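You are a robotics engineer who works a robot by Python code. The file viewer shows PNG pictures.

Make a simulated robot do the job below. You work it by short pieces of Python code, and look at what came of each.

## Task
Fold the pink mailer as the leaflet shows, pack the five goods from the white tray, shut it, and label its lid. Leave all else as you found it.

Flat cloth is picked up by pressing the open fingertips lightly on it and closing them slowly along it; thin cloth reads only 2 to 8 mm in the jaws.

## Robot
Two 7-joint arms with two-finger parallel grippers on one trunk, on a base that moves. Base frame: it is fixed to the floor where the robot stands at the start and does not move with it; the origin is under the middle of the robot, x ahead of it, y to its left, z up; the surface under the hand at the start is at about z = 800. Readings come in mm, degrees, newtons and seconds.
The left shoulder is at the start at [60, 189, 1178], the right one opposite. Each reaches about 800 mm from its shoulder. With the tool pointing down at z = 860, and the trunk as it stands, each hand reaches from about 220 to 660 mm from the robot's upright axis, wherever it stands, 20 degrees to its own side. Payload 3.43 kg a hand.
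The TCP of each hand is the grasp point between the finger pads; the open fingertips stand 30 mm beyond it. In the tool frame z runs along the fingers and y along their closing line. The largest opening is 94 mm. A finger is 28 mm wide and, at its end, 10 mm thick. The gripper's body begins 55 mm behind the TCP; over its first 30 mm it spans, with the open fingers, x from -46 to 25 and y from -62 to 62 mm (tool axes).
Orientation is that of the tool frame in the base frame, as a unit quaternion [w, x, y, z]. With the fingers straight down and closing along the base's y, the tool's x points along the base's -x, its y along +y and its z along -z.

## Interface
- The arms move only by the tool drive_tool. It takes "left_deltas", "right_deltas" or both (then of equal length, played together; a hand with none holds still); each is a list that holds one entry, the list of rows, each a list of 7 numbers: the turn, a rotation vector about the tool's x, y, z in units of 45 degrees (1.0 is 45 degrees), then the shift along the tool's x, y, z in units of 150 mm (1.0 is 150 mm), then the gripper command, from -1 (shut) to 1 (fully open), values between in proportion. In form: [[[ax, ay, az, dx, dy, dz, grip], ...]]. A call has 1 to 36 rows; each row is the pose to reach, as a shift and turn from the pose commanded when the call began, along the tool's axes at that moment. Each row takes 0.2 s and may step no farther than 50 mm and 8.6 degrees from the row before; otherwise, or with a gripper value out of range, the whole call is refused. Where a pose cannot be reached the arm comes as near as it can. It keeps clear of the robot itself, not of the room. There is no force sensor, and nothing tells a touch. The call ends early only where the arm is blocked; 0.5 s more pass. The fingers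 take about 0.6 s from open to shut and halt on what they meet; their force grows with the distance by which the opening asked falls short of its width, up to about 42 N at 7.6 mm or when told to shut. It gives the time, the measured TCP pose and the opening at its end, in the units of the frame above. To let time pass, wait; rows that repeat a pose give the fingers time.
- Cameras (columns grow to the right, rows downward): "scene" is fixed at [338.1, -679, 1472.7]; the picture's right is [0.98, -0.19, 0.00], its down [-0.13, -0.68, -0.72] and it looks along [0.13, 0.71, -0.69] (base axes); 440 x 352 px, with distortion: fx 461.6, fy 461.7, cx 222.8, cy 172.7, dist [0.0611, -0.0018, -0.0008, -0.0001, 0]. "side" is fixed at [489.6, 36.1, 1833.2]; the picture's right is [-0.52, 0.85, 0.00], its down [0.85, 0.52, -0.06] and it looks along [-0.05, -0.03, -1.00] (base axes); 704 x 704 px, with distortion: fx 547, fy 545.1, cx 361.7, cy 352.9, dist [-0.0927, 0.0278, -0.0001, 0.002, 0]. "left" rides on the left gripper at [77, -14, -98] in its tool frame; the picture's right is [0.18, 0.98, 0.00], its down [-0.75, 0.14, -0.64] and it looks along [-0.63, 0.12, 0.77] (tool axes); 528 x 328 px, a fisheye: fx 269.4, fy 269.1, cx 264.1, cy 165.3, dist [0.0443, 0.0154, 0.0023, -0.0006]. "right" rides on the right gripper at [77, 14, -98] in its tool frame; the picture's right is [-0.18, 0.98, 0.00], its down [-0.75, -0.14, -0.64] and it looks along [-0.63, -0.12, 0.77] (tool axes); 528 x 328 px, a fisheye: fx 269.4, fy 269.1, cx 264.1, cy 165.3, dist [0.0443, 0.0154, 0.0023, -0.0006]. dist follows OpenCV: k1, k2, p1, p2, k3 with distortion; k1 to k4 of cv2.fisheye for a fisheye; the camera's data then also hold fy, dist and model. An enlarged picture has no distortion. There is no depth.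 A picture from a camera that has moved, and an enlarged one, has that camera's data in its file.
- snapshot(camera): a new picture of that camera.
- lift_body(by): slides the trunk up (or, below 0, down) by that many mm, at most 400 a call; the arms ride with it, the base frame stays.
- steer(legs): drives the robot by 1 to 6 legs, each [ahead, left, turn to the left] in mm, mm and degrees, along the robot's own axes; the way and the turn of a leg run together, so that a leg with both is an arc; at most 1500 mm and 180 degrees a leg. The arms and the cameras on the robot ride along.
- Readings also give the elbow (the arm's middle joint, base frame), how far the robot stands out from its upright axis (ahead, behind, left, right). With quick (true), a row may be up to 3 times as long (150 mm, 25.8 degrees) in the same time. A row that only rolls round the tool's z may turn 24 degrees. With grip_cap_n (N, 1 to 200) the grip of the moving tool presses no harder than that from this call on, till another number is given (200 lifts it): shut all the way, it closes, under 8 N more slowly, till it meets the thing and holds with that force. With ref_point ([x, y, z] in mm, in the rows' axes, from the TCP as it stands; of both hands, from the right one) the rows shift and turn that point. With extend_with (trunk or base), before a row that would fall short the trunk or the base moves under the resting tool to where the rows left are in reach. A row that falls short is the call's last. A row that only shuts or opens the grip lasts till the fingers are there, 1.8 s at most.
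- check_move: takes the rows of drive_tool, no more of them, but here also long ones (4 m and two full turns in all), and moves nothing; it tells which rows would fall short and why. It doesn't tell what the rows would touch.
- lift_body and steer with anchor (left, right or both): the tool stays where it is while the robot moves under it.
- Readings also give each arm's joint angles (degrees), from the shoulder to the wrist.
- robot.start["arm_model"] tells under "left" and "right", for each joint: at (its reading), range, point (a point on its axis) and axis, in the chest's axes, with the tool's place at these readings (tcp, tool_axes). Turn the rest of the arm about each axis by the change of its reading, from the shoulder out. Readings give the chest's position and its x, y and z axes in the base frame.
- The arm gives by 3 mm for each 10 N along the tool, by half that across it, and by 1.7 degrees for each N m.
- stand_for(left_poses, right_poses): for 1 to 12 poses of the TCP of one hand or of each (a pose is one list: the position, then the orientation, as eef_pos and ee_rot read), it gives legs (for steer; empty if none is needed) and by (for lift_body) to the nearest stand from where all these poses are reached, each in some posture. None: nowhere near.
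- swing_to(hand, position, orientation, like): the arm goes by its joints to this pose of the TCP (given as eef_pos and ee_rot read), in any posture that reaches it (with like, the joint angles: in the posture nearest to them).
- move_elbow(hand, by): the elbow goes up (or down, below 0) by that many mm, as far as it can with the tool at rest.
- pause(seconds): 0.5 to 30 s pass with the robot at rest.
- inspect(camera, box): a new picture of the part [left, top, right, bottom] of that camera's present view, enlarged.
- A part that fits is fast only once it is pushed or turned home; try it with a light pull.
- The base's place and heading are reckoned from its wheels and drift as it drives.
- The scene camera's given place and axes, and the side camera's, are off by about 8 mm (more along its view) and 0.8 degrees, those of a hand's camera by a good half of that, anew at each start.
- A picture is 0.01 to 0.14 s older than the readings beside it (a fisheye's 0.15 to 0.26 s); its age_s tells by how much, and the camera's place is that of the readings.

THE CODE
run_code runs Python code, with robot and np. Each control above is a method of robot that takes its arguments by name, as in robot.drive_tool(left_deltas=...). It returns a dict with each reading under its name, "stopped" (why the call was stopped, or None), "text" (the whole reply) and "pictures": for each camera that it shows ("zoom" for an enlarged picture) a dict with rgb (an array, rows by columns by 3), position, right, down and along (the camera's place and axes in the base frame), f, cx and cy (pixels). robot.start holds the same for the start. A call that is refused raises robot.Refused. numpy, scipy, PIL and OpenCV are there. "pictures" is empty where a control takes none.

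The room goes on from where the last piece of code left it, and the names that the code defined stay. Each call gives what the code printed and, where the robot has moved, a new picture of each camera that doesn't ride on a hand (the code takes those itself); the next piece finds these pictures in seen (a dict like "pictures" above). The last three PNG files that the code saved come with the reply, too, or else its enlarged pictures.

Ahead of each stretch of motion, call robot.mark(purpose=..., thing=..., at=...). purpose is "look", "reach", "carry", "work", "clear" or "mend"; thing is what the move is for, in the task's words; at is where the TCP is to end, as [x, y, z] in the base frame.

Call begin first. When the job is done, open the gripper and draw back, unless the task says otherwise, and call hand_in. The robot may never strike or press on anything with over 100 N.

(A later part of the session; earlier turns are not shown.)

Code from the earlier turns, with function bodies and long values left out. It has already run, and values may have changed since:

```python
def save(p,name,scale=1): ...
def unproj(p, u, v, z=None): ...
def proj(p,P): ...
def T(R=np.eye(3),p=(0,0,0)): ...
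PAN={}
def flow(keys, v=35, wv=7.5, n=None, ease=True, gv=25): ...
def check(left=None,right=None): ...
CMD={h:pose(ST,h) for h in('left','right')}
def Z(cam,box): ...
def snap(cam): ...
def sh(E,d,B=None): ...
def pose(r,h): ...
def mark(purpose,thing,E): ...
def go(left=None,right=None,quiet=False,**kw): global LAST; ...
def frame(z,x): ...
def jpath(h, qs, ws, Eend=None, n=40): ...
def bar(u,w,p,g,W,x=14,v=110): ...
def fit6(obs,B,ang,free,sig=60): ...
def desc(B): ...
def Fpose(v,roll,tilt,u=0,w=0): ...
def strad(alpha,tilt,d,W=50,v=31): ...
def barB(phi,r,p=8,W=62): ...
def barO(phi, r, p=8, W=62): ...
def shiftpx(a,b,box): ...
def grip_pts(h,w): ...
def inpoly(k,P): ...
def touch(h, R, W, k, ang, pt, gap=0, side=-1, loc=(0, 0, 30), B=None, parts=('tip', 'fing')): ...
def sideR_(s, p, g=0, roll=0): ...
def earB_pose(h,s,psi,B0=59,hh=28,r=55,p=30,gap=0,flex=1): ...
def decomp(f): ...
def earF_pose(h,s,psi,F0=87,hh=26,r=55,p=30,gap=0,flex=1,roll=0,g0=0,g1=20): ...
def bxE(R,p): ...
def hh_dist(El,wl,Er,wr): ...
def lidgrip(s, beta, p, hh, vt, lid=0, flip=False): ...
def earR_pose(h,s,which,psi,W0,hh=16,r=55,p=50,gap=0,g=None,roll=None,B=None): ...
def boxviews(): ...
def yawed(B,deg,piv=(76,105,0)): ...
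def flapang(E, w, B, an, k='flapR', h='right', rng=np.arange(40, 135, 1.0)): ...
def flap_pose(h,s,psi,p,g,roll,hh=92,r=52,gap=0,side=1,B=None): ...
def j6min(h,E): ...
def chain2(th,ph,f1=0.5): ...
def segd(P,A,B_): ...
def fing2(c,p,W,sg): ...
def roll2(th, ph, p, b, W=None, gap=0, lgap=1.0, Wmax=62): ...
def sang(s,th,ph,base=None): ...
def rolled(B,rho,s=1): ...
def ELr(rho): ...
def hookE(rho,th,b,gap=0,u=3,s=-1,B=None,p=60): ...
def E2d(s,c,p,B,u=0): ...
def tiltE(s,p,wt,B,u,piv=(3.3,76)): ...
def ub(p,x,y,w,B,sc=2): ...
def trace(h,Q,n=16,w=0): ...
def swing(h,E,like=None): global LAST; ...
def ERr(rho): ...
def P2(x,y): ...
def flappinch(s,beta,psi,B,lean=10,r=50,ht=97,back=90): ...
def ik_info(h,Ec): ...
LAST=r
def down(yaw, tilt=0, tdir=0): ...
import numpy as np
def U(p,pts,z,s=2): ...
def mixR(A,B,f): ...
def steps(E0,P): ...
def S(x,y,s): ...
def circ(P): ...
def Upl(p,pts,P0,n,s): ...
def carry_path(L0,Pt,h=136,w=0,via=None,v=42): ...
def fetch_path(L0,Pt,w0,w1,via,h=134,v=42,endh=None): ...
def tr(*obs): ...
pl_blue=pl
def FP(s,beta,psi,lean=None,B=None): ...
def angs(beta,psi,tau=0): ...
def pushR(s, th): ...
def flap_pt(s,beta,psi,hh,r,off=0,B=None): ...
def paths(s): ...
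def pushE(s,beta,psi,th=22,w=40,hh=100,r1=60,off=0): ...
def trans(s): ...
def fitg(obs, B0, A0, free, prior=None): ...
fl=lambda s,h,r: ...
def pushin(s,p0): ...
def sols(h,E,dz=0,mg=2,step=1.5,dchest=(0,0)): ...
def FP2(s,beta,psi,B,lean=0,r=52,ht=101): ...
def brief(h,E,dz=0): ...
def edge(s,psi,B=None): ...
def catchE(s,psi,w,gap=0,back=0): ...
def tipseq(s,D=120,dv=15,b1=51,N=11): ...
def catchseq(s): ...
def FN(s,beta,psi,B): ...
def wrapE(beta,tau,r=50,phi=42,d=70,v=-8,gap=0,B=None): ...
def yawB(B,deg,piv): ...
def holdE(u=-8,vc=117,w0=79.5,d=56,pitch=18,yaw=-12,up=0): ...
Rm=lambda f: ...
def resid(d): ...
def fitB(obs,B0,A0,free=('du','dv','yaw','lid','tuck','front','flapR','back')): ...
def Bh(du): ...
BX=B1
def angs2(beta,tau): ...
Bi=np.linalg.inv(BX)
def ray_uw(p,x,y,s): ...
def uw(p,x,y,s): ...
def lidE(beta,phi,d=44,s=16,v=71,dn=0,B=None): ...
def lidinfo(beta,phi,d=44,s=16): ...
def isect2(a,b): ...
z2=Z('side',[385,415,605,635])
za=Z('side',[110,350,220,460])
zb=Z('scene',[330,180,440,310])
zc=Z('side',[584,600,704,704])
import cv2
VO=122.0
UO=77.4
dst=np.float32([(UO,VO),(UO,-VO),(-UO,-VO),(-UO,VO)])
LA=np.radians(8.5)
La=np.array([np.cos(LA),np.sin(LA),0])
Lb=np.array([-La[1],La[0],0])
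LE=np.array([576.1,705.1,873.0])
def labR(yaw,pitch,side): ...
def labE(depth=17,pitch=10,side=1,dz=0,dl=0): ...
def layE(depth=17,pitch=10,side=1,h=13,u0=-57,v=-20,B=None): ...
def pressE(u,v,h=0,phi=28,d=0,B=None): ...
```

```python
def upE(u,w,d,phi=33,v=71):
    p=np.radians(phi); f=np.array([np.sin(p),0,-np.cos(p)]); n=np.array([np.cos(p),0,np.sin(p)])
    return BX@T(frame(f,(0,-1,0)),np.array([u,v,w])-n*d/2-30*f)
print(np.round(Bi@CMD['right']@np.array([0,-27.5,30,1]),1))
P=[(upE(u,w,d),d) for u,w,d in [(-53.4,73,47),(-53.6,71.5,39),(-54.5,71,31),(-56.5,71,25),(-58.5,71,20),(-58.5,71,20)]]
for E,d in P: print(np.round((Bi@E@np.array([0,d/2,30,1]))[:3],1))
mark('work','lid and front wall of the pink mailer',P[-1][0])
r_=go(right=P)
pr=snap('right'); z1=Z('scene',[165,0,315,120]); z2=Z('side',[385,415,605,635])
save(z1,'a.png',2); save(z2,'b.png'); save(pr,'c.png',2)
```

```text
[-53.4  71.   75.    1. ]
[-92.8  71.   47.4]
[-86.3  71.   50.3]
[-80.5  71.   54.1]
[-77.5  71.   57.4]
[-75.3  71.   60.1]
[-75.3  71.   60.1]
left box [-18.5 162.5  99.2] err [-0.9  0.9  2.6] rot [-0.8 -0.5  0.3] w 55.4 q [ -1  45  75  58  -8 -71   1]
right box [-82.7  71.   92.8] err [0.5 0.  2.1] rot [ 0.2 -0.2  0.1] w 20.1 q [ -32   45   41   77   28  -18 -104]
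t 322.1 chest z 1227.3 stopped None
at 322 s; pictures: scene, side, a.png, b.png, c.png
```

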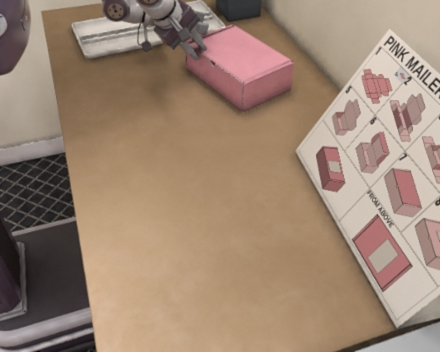

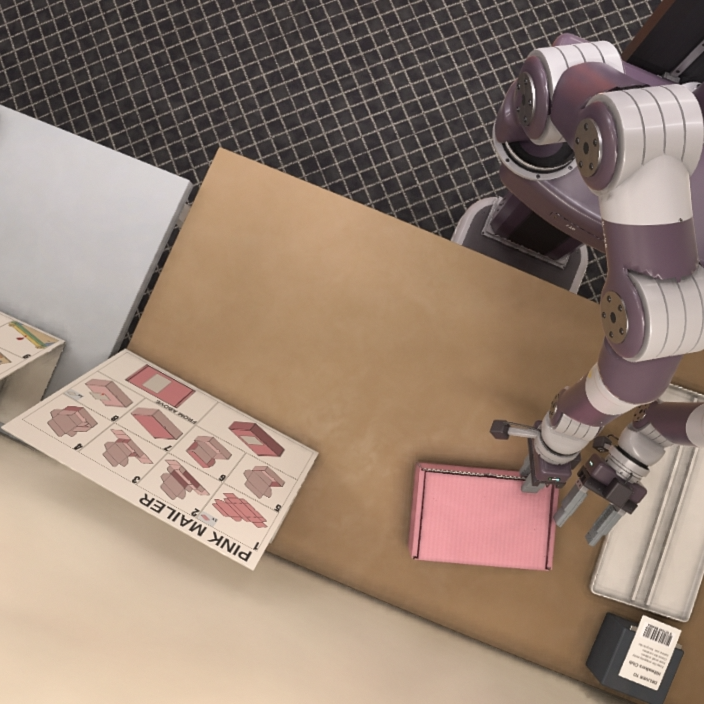

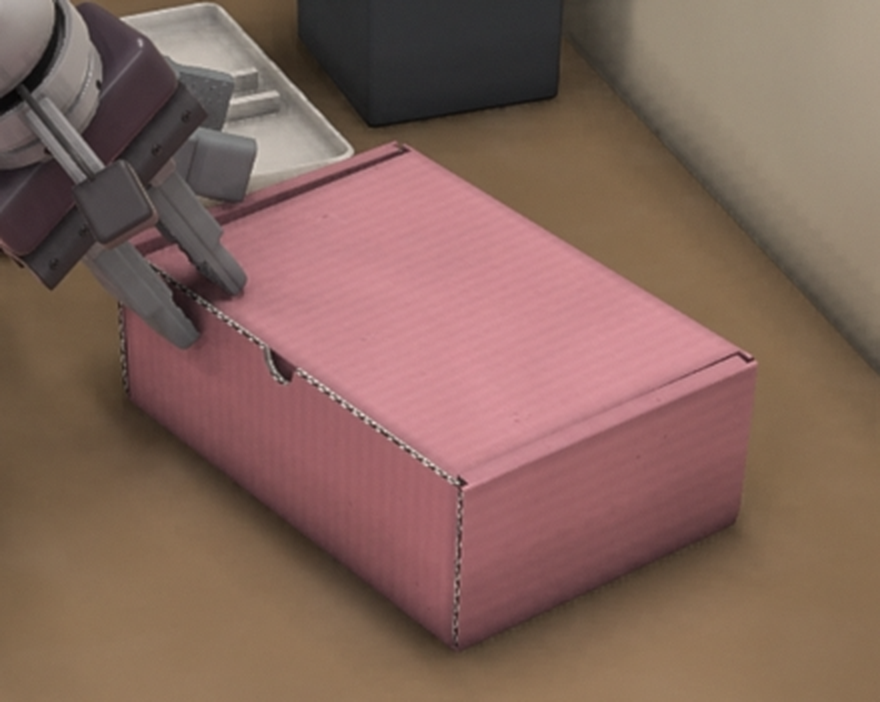

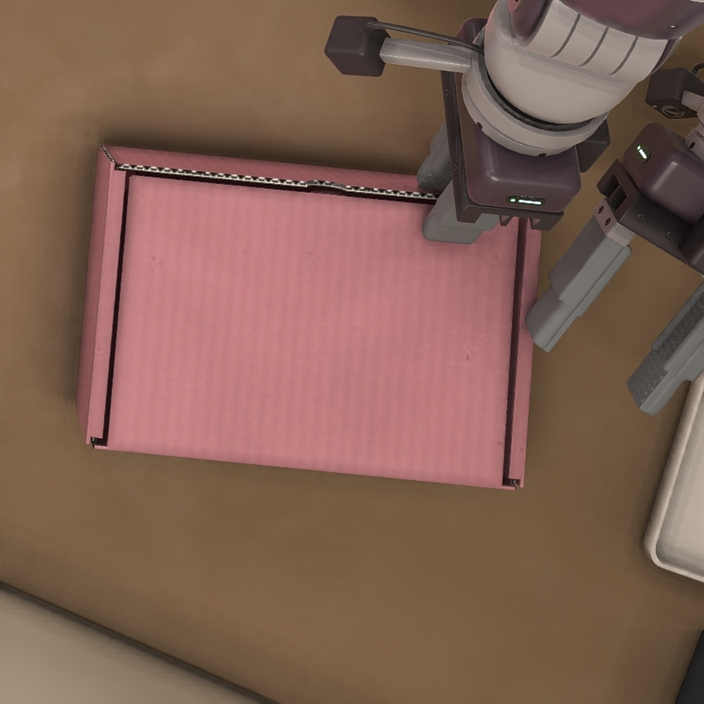

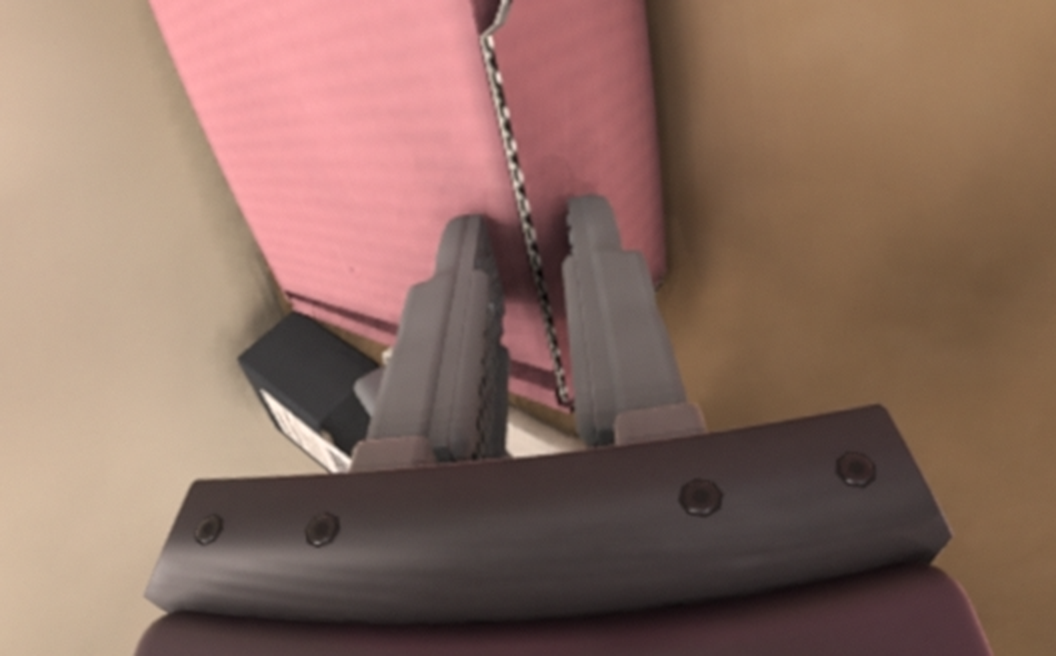

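```python
El0=CMD['left']; Er0=CMD['right']
Epre=labE(-32,10,1,dz=4)
Rm=mixR(El0[:3,:3],Epre[:3,:3],0.45) if mixR(El0[:3,:3],Epre[:3,:3],0.45).shape==(3,3) else None
print(np.round(El0[:3,3]),np.round(Epre[:3,3]))
kl=[(El0,56),(sh(El0,(0,3,16)),56),(T(Rm,(478,575,930)),42),(T(Epre[:3,:3],Epre[:3,3]-22*La+np.array([0,-6,10])),32),(Epre,30)]
Ew=pressE(-10,-120,70,48)
kr=[(Er0,20),(sh(Er0,(-7,0,12)),20),(sh(T(mixR(Er0[:3,:3],Ew[:3,:3],0.25),Er0[:3,3]),(-6,-25,55)),12),(Ew,0)]
Pl=flow(kl,v=35,wv=7.5); Pr=flow(kr,v=35,wv=7.5,n=len(Pl))
print(len(Pl),len(Pr)); print(steps(El0,Pl)); print(steps(Er0,Pr))
print([hh_dist(a[0],a[1],b[0],b[1])[0] for a,b in zip(Pl,Pr)])
print([np.round((Bi@a[0])[:3,3]).tolist() for a in Pl[:6]]); print([np.round((Bi@a[0])[:3,3]).tolist() for a in Pr[:6]])
print([brief('right',p[0]) for p in Pr[::2]])
check(left=Pl,right=Pr)
```

```text
[489. 475. 898.] [515. 696. 882.]
15 15
[(17.0, 0.7), (13.0, 7.0), (17.0, 7.0), (19.0, 7.0), (20.0, 7.0), (19.0, 7.0), (17.0, 7.0), (17.0, 7.0), (17.0, 7.0), (18.0, 7.0), (18.0, 7.0), (18.0, 7.0), (17.0, 7.0), (20.0, 4.3), (15.0, 0.0)]
[(11.0, 0.0), (18.0, 1.1), (20.0, 1.3), (16.0, 1.3), (12.0, 1.1), (13.0, 1.1), (14.0, 1.1), (15.0, 1.1), (17.0, 1.1), (18.0, 1.1), (19.0, 1.1), (20.0, 1.1), (22.0, 1.1), (23.0, 1.1), (10.0, 0.4)]
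[np.float64(33.8), np.float64(50.6), np.float64(78.0), np.float64(108.4), np.float64(139.1), np.float64(170.2), np.float64(197.2), np.float64(225.9), np.float64(256.6), np.float64(288.8), np.float64(322.1), np.float64(354.0), np.float64(383.8), np.float64(412.7), np.float64(422.9)]
[[-17.0, 165.0, 113.0], [-15.0, 176.0, 119.0], [-10.0, 192.0, 123.0], [-3.0, 209.0, 126.0], [4.0, 228.0, 128.0], [11.0, 246.0, 129.0]]
[[-89.0, 72.0, 100.0], [-91.0, 66.0, 116.0], [-91.0, 57.0, 134.0], [-89.0, 47.0, 145.0], [-88.0, 36.0, 151.0], [-85.0, 24.0, 156.0]]
['p18[22 -23 -97]>p43[115 -9 167]', 'p18[19 -25 -96]>p42[89 -8 -168]', 'p16[13 -28 -93]>p42[67 -7 -149]', 'p16[8 -30 -92]>p42[40 -6 -125]', 'p18[2 -31 -90]>p42[10 -7 -99]', 'p19[-4 -32 -88]>p45[-18 -7 -74]', 'p21[-11 -33 -86]>p48[-48 -8 -47]', 'p24[-18 -32 -83]>p51[-68 -10 -30]']
15 rows: every row is in reach
at 322 s; pictures: scene, side
```

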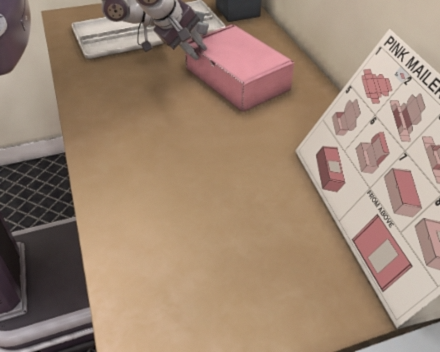

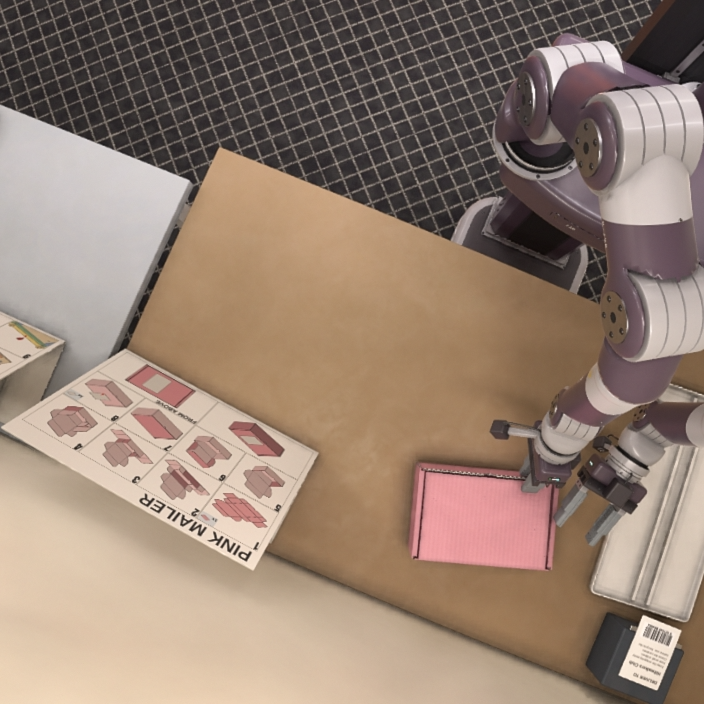

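```python
zt=Z('scene',[20,0,280,130]); save(zt,'a.png',2); pl=snap('left'); save(pl,'b.png',2); save(pl_blue,'c.png',2)
print([np.round(unproj(zt,x,y,820),0) for x,y in [(90,45),(330,5)]])
```

```text
[array([157., 723., 820.]), array([607., 804., 820.])]
at 322 s; pictures: a.png, b.png, c.png
```

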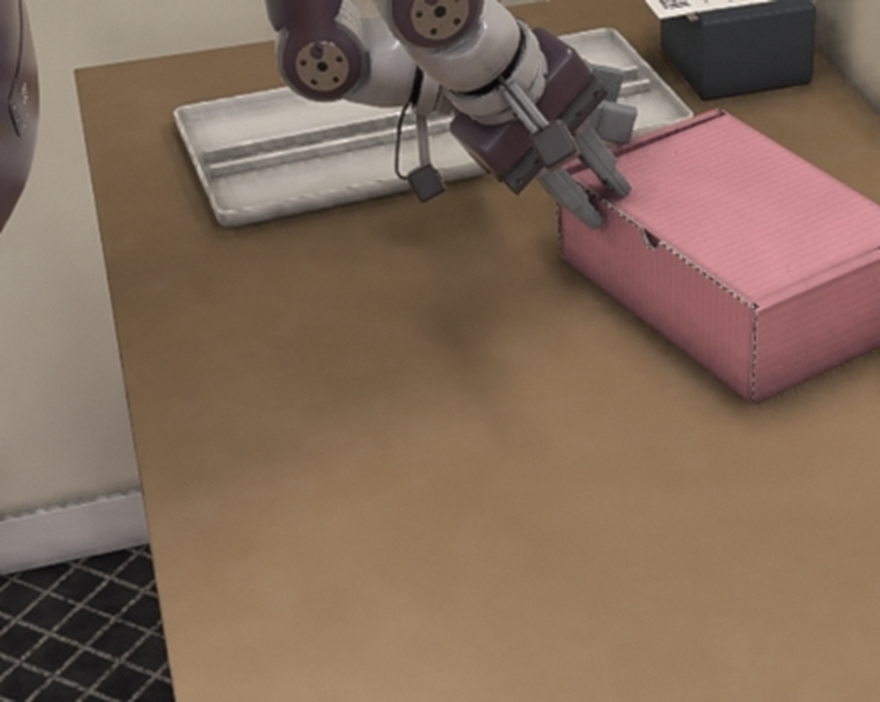

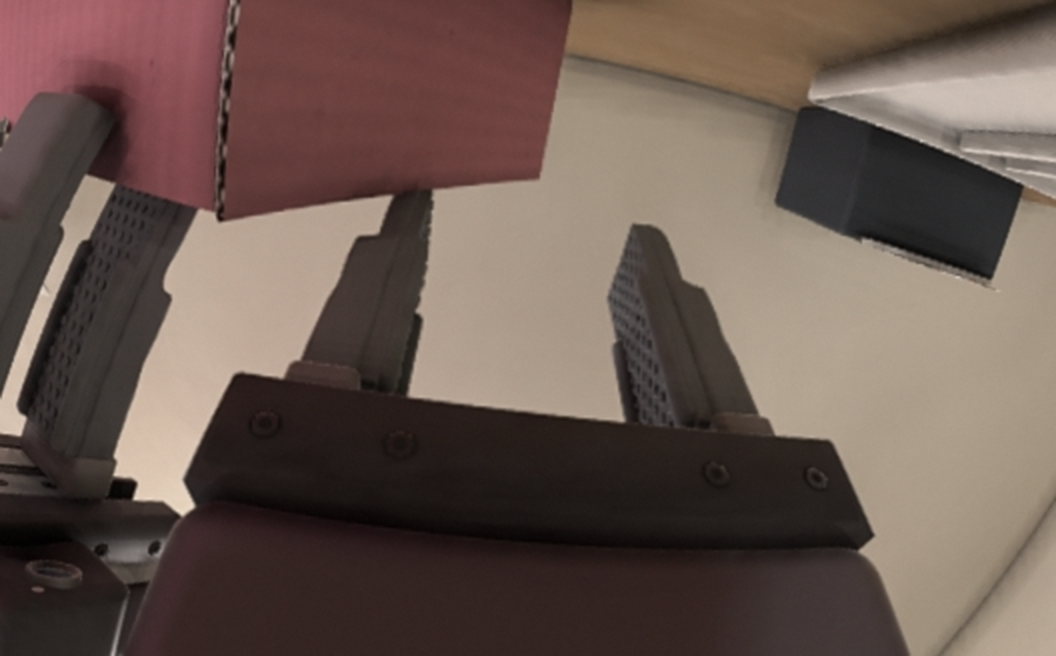

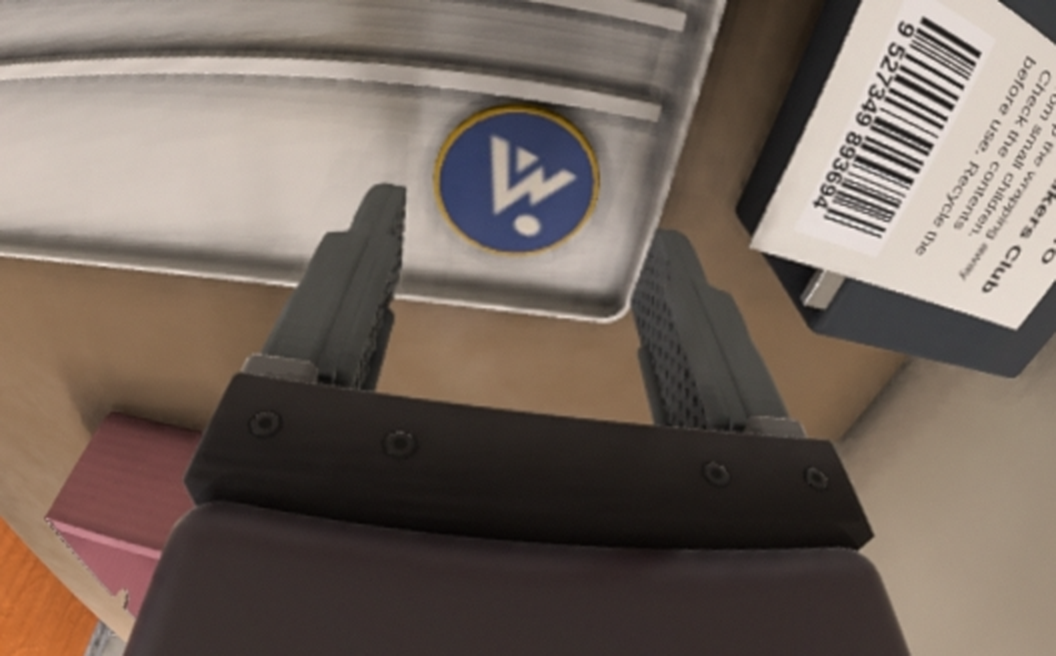

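```python
print([np.round(unproj(zt,x/2,y/2,z),0) for x,y,z in [(76,70,801),(280,45,801),(2,572,0),(148,546,0)]])
mark('reach','label',Pl[-1][0])
r_=go(left=Pl,right=Pr)
print({k:LAST[k] for k in LAST if 'elbow' in k})
pl=snap('left'); pr=snap('right'); z1=Z('scene',[165,0,315,120])
save(z1,'a.png',2); save(pl,'b.png',2); save(pr,'c.png',2)
```

```text
[array([ 55., 825., 801.]), array([243., 842., 801.]), array([-269., 1070.,    0.]), array([ -75., 1085.,    0.])]
left box [101.2 350.6  79.9] err [-0.8  1.7 -1.2] rot [-0.1 -0.1  0. ] w 29.8 q [ 30  67  61  33 -33 -64 -80]
right box [ -24.9 -122.   177. ] err [ 0.7 -2.   1.7] rot [-0.2  0.4  0.2] w 0.2 q [ -4  37  42  77 -24 -25 -78]
t 325.6 chest z 1227.3 stopped None
{'left_elbow': [222.3, 584.6, 1161.9], 'right_elbow': [329.0, 111.9, 1349.4]}
at 326 s; pictures: scene, side, a.png, b.png, c.png
```

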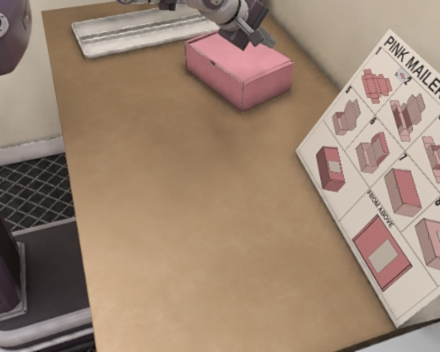

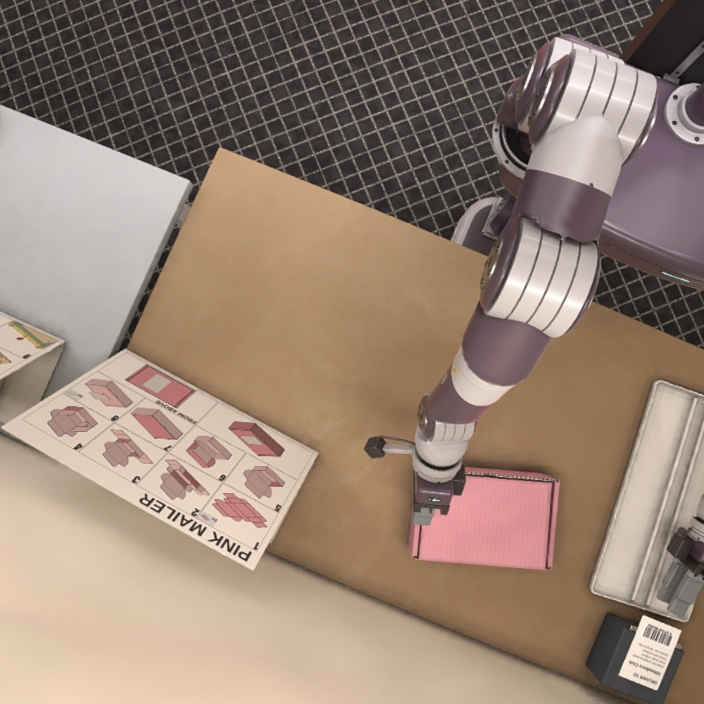

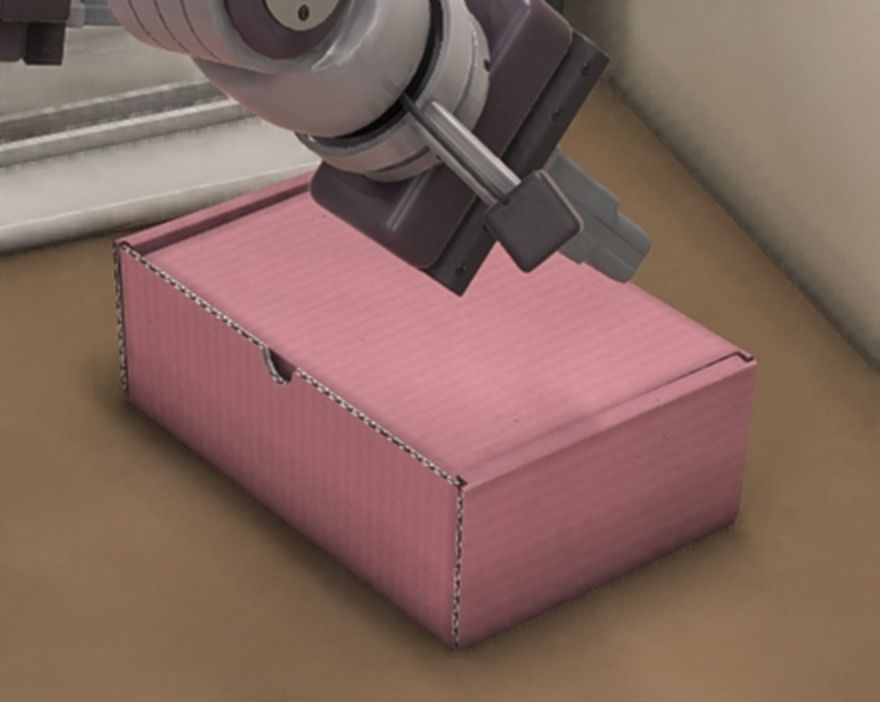

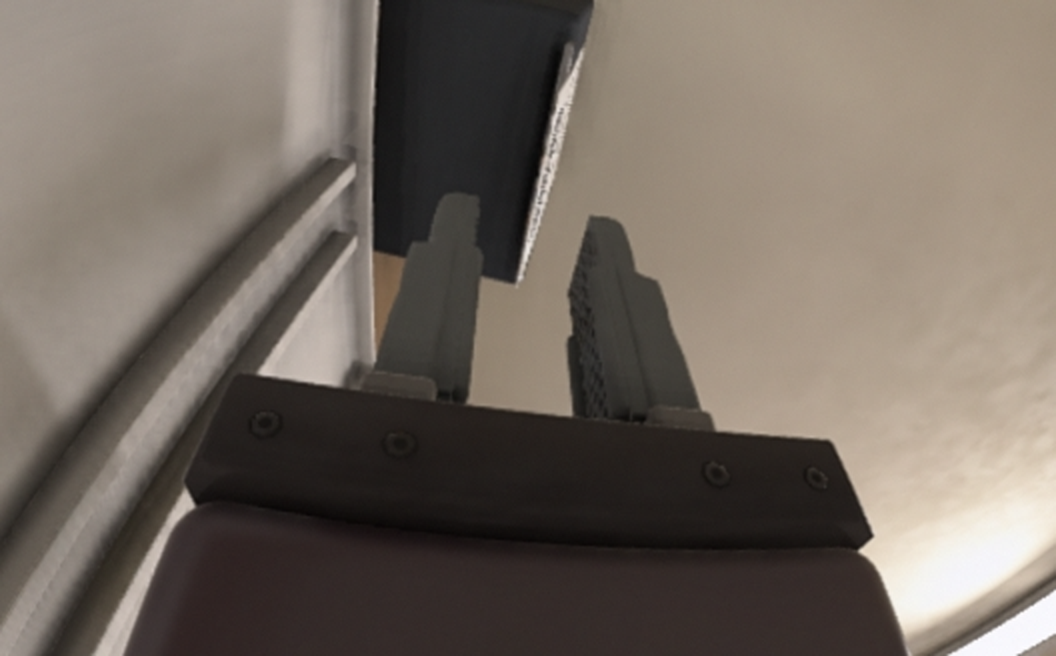

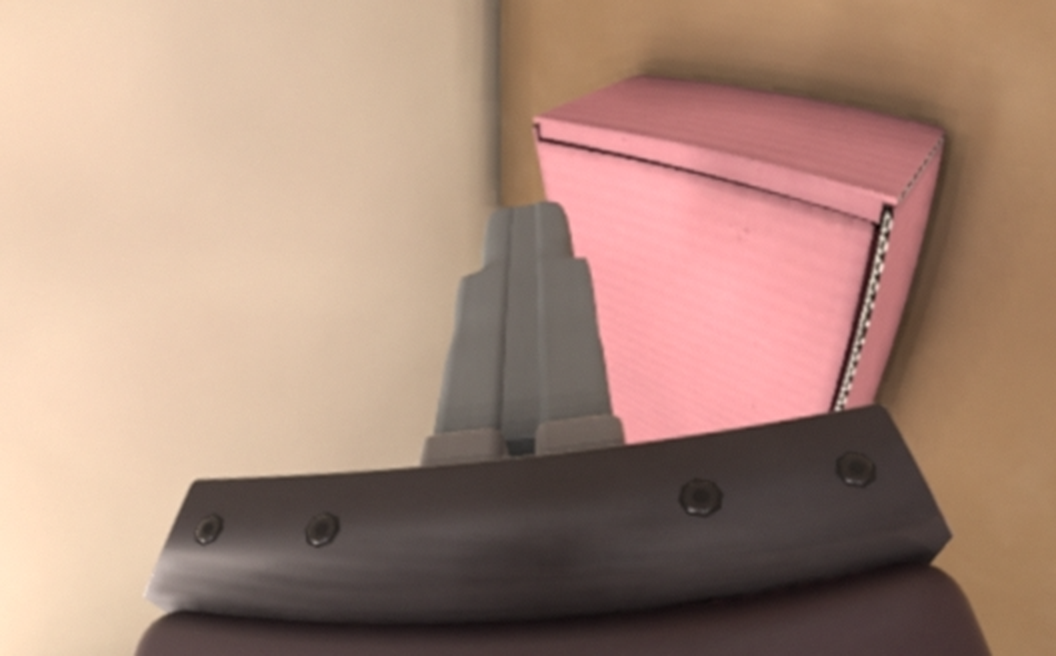

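```python
zl=Z('left',[200,5,340,155]); zc=Z('side',[604,540,704,640]); zs=Z('scene',[180,0,280,40])
save(zl,'a.png',2); save(zc,'b.png'); save(zs,'c.png',2)
print(zl['rgb'].shape,zs['rgb'].shape)
```

```text
(528, 528, 3) (351, 440, 3)
at 326 s; pictures: a.png, b.png, c.png
```

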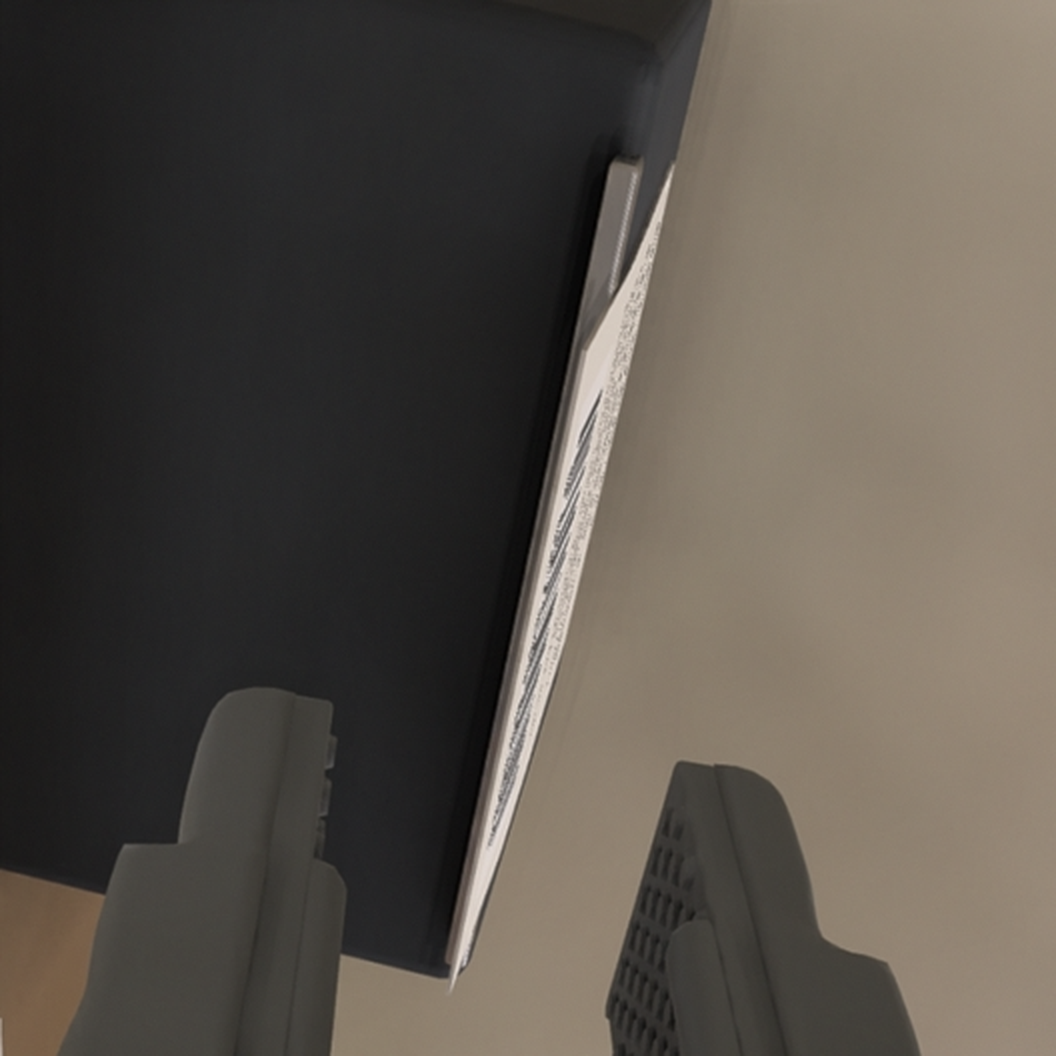

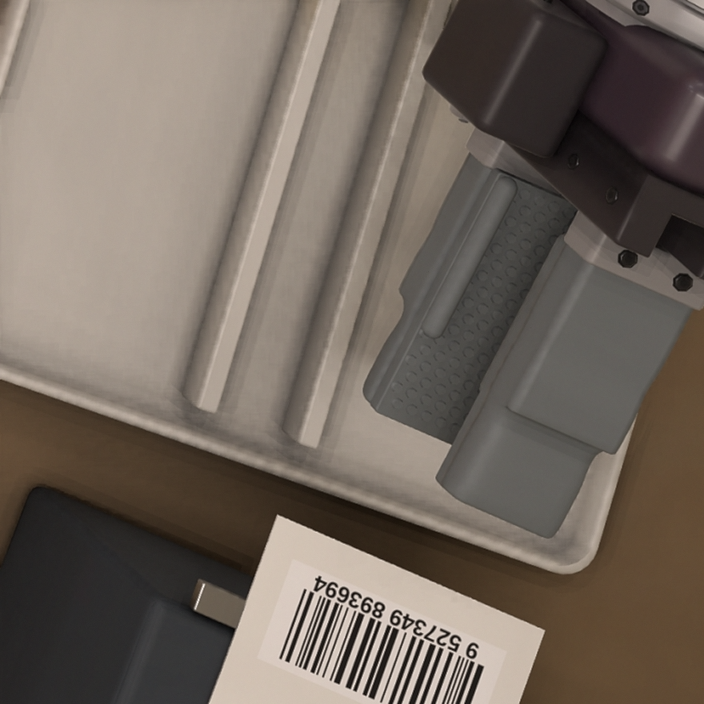

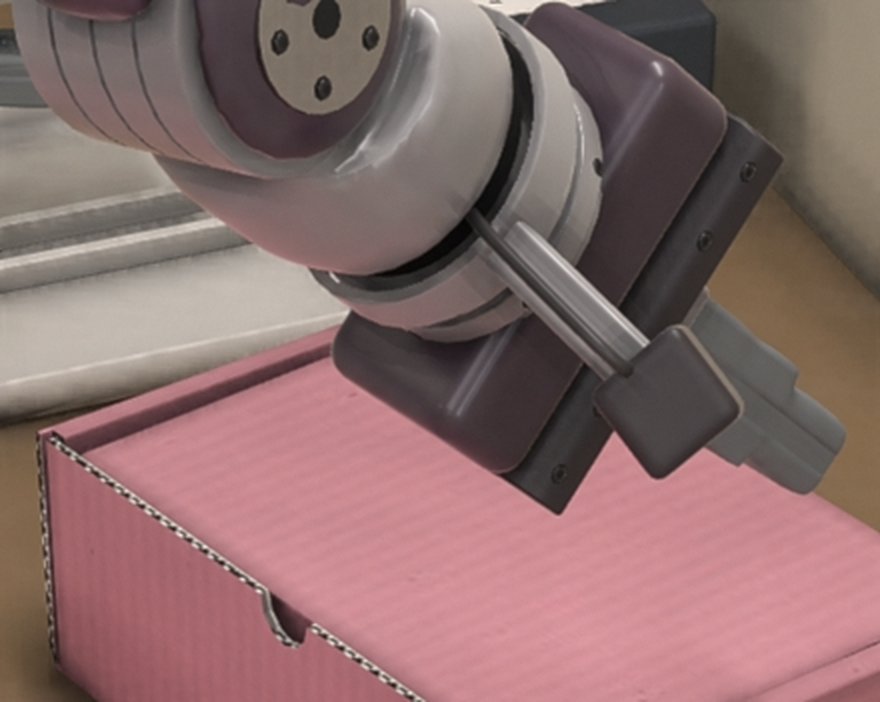

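```python
Em=pose(LAST,'left'); Emi=np.linalg.inv(Em)
print(np.round(Em[:3,3],1))
def T3(*o):
    r=tr(*o); return r
for nm,a,b in [('near left',(585,347),(545,629)),('near right',(449,994),(277,515)),('bar right top',(465,962),(199,580)),('lowtip right',None,None)]:
    if a is None: continue
    q=T3((zl,*a,2),(zc,*b,1)); print(nm,q)
for nm,pt in dict(low_l=(13,-15,30),up_l=(13,15,30),up_r=(-13,15,30),low_r=(-13,-15,30)).items():
    P_=(Em@np.r_[pt,1])[:3]; print(nm,np.round(P_,1),np.round(proj(zl,P_)*2),np.round(proj(zc,P_)))
```

```text
[513.8 697.2 881. ]
near left (array([570.3, 742.2, 874.9]), array([0.7, 0.7]))
near right (array([581.4, 666.4, 875.2]), array([0.6, 0.6]))
bar right top (array([607.3, 658.2, 874.6]), array([1.5, 1.5]))
low_l [538.6 714.  861.1] [[321. 691.]] [[482. 448.]]
up_l [543.6 714.8 890.6] [[653. 746.]] [[542. 514.]]
up_r [547.5 689.1 890.7] [[589. 980.]] [[449. 475.]]
low_r [542.4 688.3 861.1] [[289. 936.]] [[392. 410.]]
at 326 s; pictures: none, as the robot has not moved
```

```python
print(tr((pl,355,165,2),(zc,310,442,1)), tr((pl,355,238,2),(zc,207,408,1)))
print(tr((zt,220,222,2),(snap('side'),655,381,1)))
LE=np.array([575.9,704.3,873.6])
for pit in (3,5): print(brief('left',labE(18,pit)))
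Eg=labE(18,4,1,dz=0.8,dl=-1.3)
kl=[(CMD['left'],30),(labE(-8,5.5,1,dz=1.5,dl=-1.3),24),(Eg,18)]
Pl=flow(kl,v=14,wv=3); print(steps(CMD['left'],Pl),[round(p[1]) for p in Pl])
for pt in [(0,-49,-55),(0,-49,-85),(0,-52,-130),(0,-52,-205)]: print(np.round(Eg@np.r_[pt,1])[:3])
```

```text
(array([565.2, 706.1, 813. ]), array([0.8, 0.8])) (array([572. , 676.4, 812.5]), array([0.6, 0.6]))
(array([192.8, 508.6, 806.9]), array([1.8, 1.8]))
p24[-27 -72 -82]>p42[-31 -56 -72]
p22[-27 -71 -82]>p42[-32 -54 -72]
[(8.0, 1.4), (12.0, 2.4), (12.0, 1.2), (12.0, 0.7), (5.0, 0.3)] [28, 25, 22, 19, 18]
[507. 693. 831.]
[477. 688. 834.]
[432. 682. 834.]
[358. 670. 839.]
at 326 s; pictures: none, as the robot has not moved
```

```python
Pl=Pl+[(Eg,0)]
mark('reach','label',Eg)
r_=go(left=Pl)
print(np.round(pose(LAST,'left')[:3,3]-Eg[:3,3],1))
zl=Z('left',[180,10,360,200]); zc=Z('side',[584,584,704,704])
save(zl,'a.png',2); save(zc,'b.png')
```

```text
left box [148.5 333.5  76.7] err [0.  1.2 1.4] rot [-0.3 -0.6 -0.1] w 0.1 q [ 26  84  46  22 -30 -62 -77]
right box [ -25.3 -122.   176.8] err [ 0.3 -2.   1.5] rot [-0.2  0.4  0.2] w 0.2 q [ -4  37  42  77 -24 -25 -78]
t 327.5 chest z 1227.3 stopped None
[-0.5  1.1  1.4]
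at 328 s; pictures: scene, side, a.png, b.png
```

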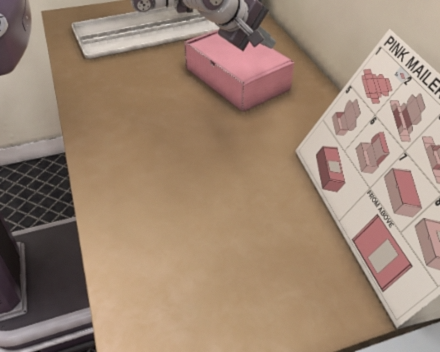

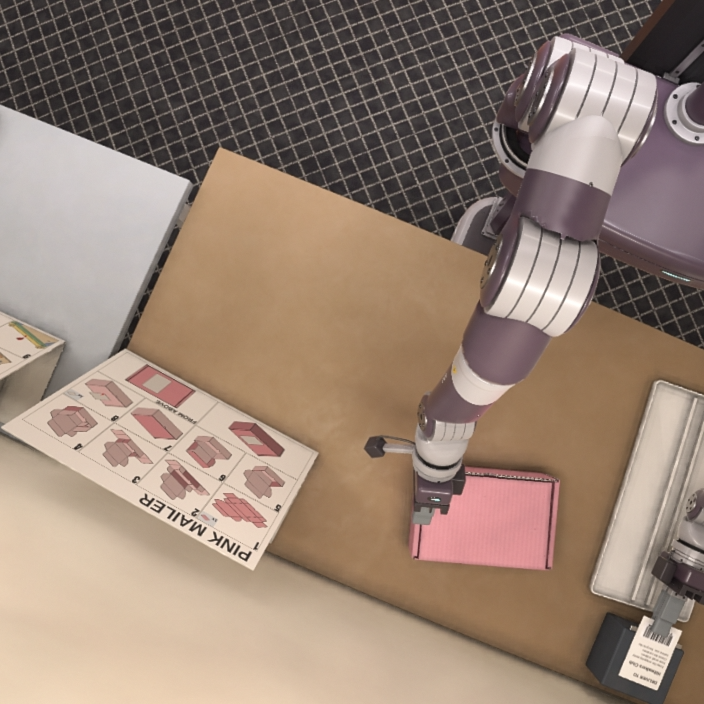

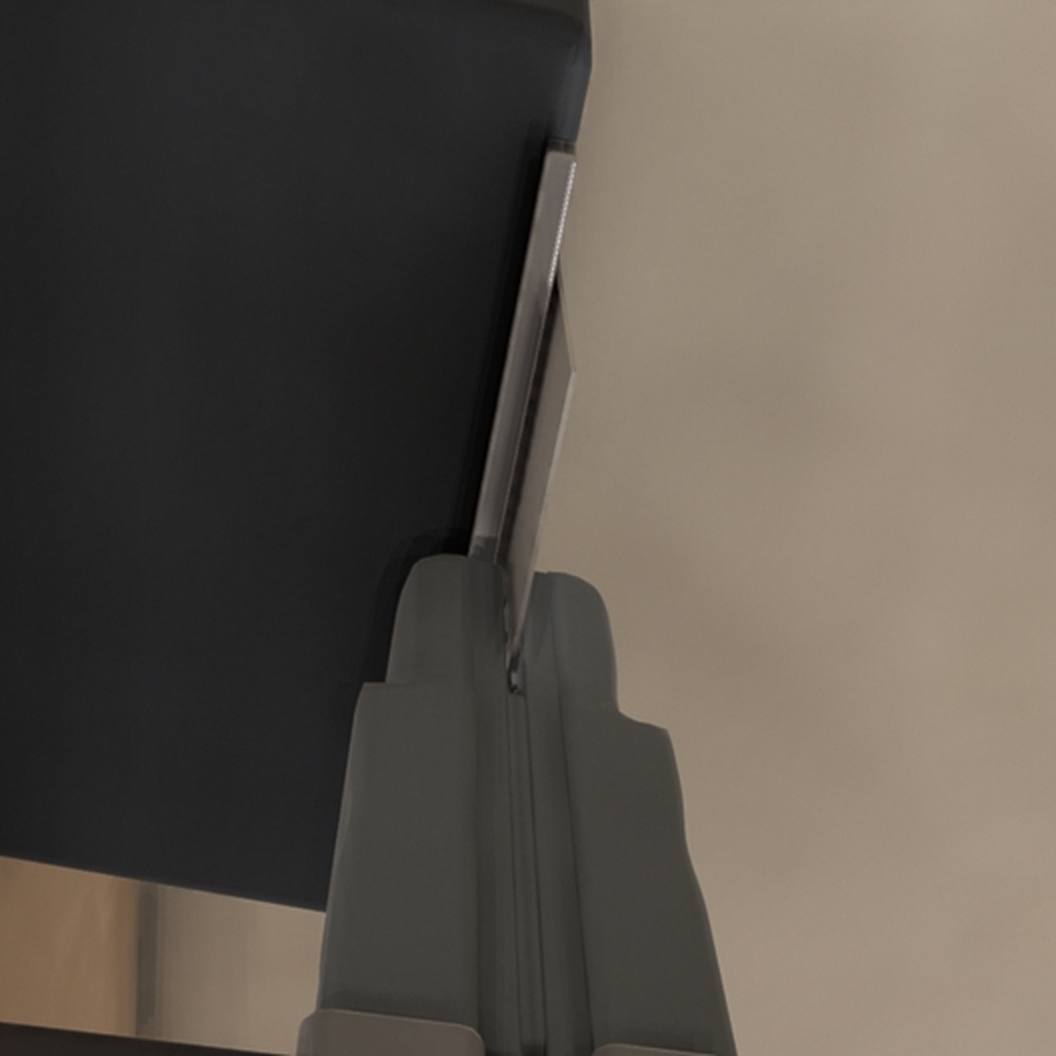

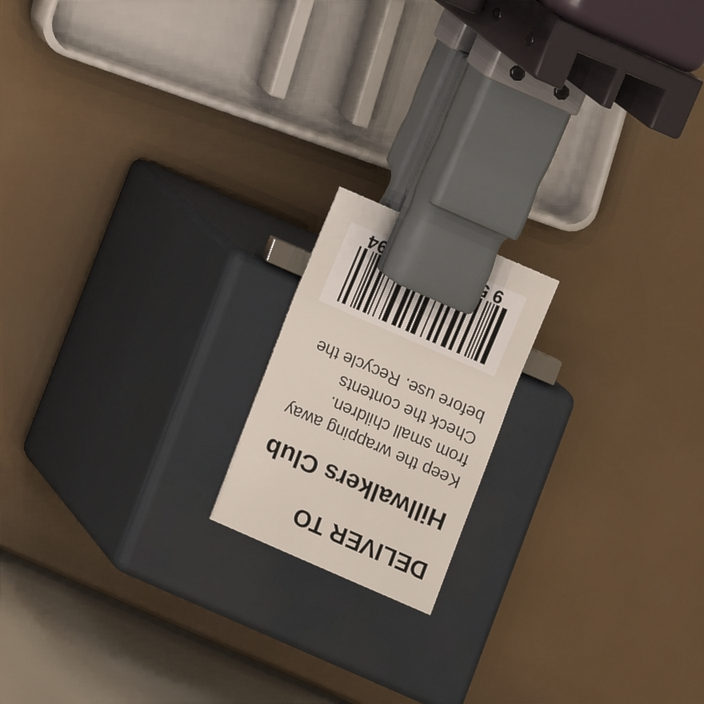

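```python
E1=labE(18-22,4,1,dz=14,dl=-1.3)
Pl=[(labE(18-a,4,1,dz=0.8+b,dl=-1.3),0) for a,b in [(3,1.5),(8,4.5),(15,9),(22,14)]]
mark('carry','label',Pl[-1][0])
r_=go(left=Pl)
print(np.round(pose(LAST,'left')[:3,3]-Pl[-1][0][:3,3],1))
zl=Z('left',[180,10,360,200]); zc=Z('side',[584,584,704,704])
save(zl,'a.png',2); save(zc,'b.png')
```

```text
left box [128.2 339.6  89.2] err [ 0.7  0.8 -0.2] rot [-0.2 -0.  -0.1] w 0.1 q [ 28  75  55  27 -30 -66 -78]
right box [ -24.7 -121.9  176.7] err [ 0.9 -1.9  1.4] rot [-0.2  0.4  0.2] w 0.2 q [ -4  37  42  77 -24 -25 -78]
t 328.7 chest z 1227.7 stopped None
[ 0.3  1.1 -0.2]
at 329 s; pictures: scene, side, a.png, b.png
```

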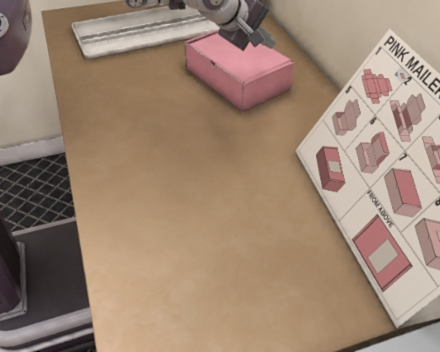

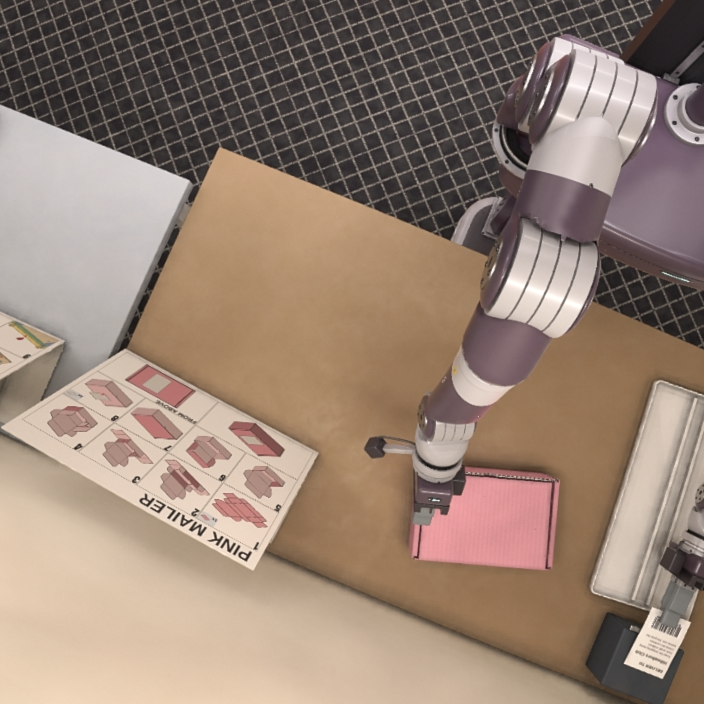

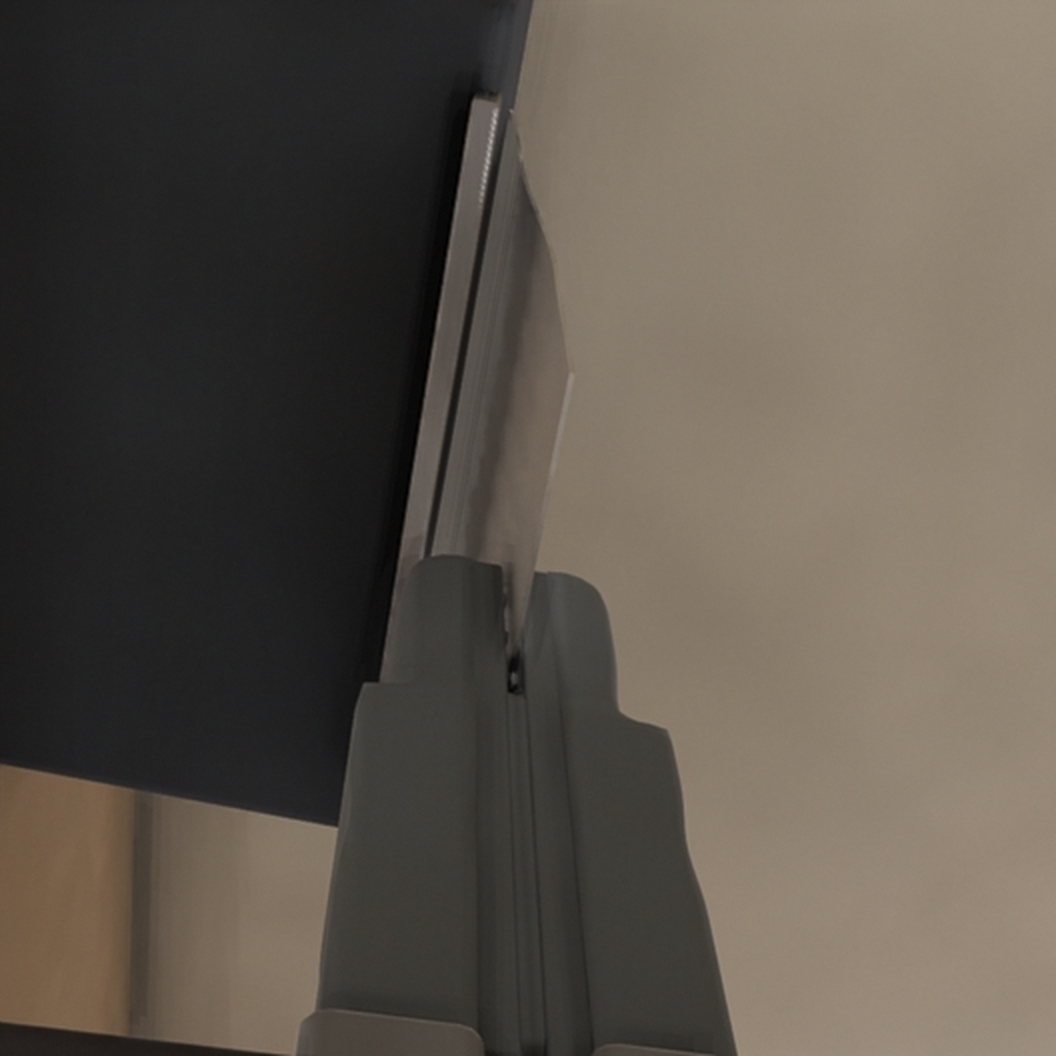

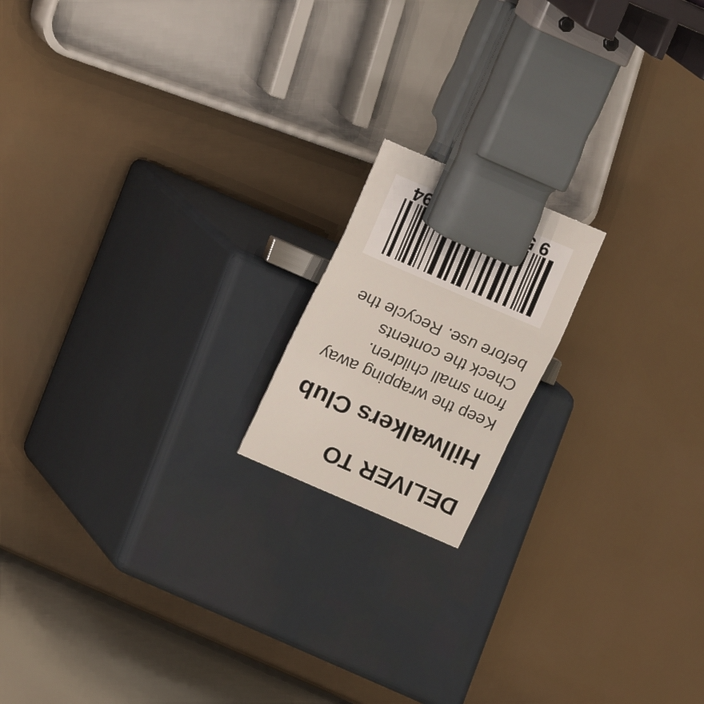

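```python
Eh=layE(18,2,1,h=58,u0=-58,v=-20)
E0=CMD['left']
kl=[(E0,0),(labE(-14,3,1,dz=42,dl=-4),0),(T(mixR(E0[:3,:3],Eh[:3,:3],0.25),(527,620,948)),0),(T(mixR(E0[:3,:3],Eh[:3,:3],0.8),(528,400,952)),0),(Eh,0)]
Pl=flow(kl,v=32,wv=6); print(steps(E0,Pl)); print([np.round(p[0][:3,3]).tolist() for p in Pl])
print([hh_dist(p[0],0,CMD['right'],0) for p in Pl[-3:]])
print([brief('left',p[0]) for p in Pl[::3]])
print(robot.check_move.__doc__ if False else '')
check(left=Pl)
```

```text
[(21.0, 0.7), (24.0, 1.2), (35.0, 1.7), (34.0, 1.6), (31.0, 1.4), (31.0, 1.4), (32.0, 1.4), (32.0, 1.4), (32.0, 1.4), (32.0, 1.4), (31.0, 1.3), (31.0, 1.0), (32.0, 1.0), (32.0, 1.0), (13.0, 0.4)]
[[535.0, 696.0, 910.0], [530.0, 682.0, 929.0], [528.0, 649.0, 943.0], [527.0, 616.0, 948.0], [527.0, 585.0, 949.0], [527.0, 554.0, 950.0], [527.0, 522.0, 951.0], [528.0, 490.0, 951.0], [528.0, 458.0, 952.0], [528.0, 427.0, 952.0], [528.0, 395.0, 952.0], [527.0, 364.0, 950.0], [524.0, 333.0, 946.0], [522.0, 302.0, 941.0], [520.0, 289.0, 939.0]]
[(np.float64(63.6), 'hous', 'hous'), (np.float64(50.1), 'hous', 'rail'), (np.float64(46.0), 'hous', 'rail')]
['p15[-28 -79 -86]>p39[-32 -59 -73]', 'p3[-10 -90 -90]>p30[-11 -64 -85]', 'p-1[12 -95 -88]>p25[13 -69 -94]', 'p1[36 -92 -86]>p28[38 -70 -102]', 'p10[55 -86 -92]>p39[60 -70 -116]']

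15 rows: every row is in reach
at 329 s; pictures: scene, side
```

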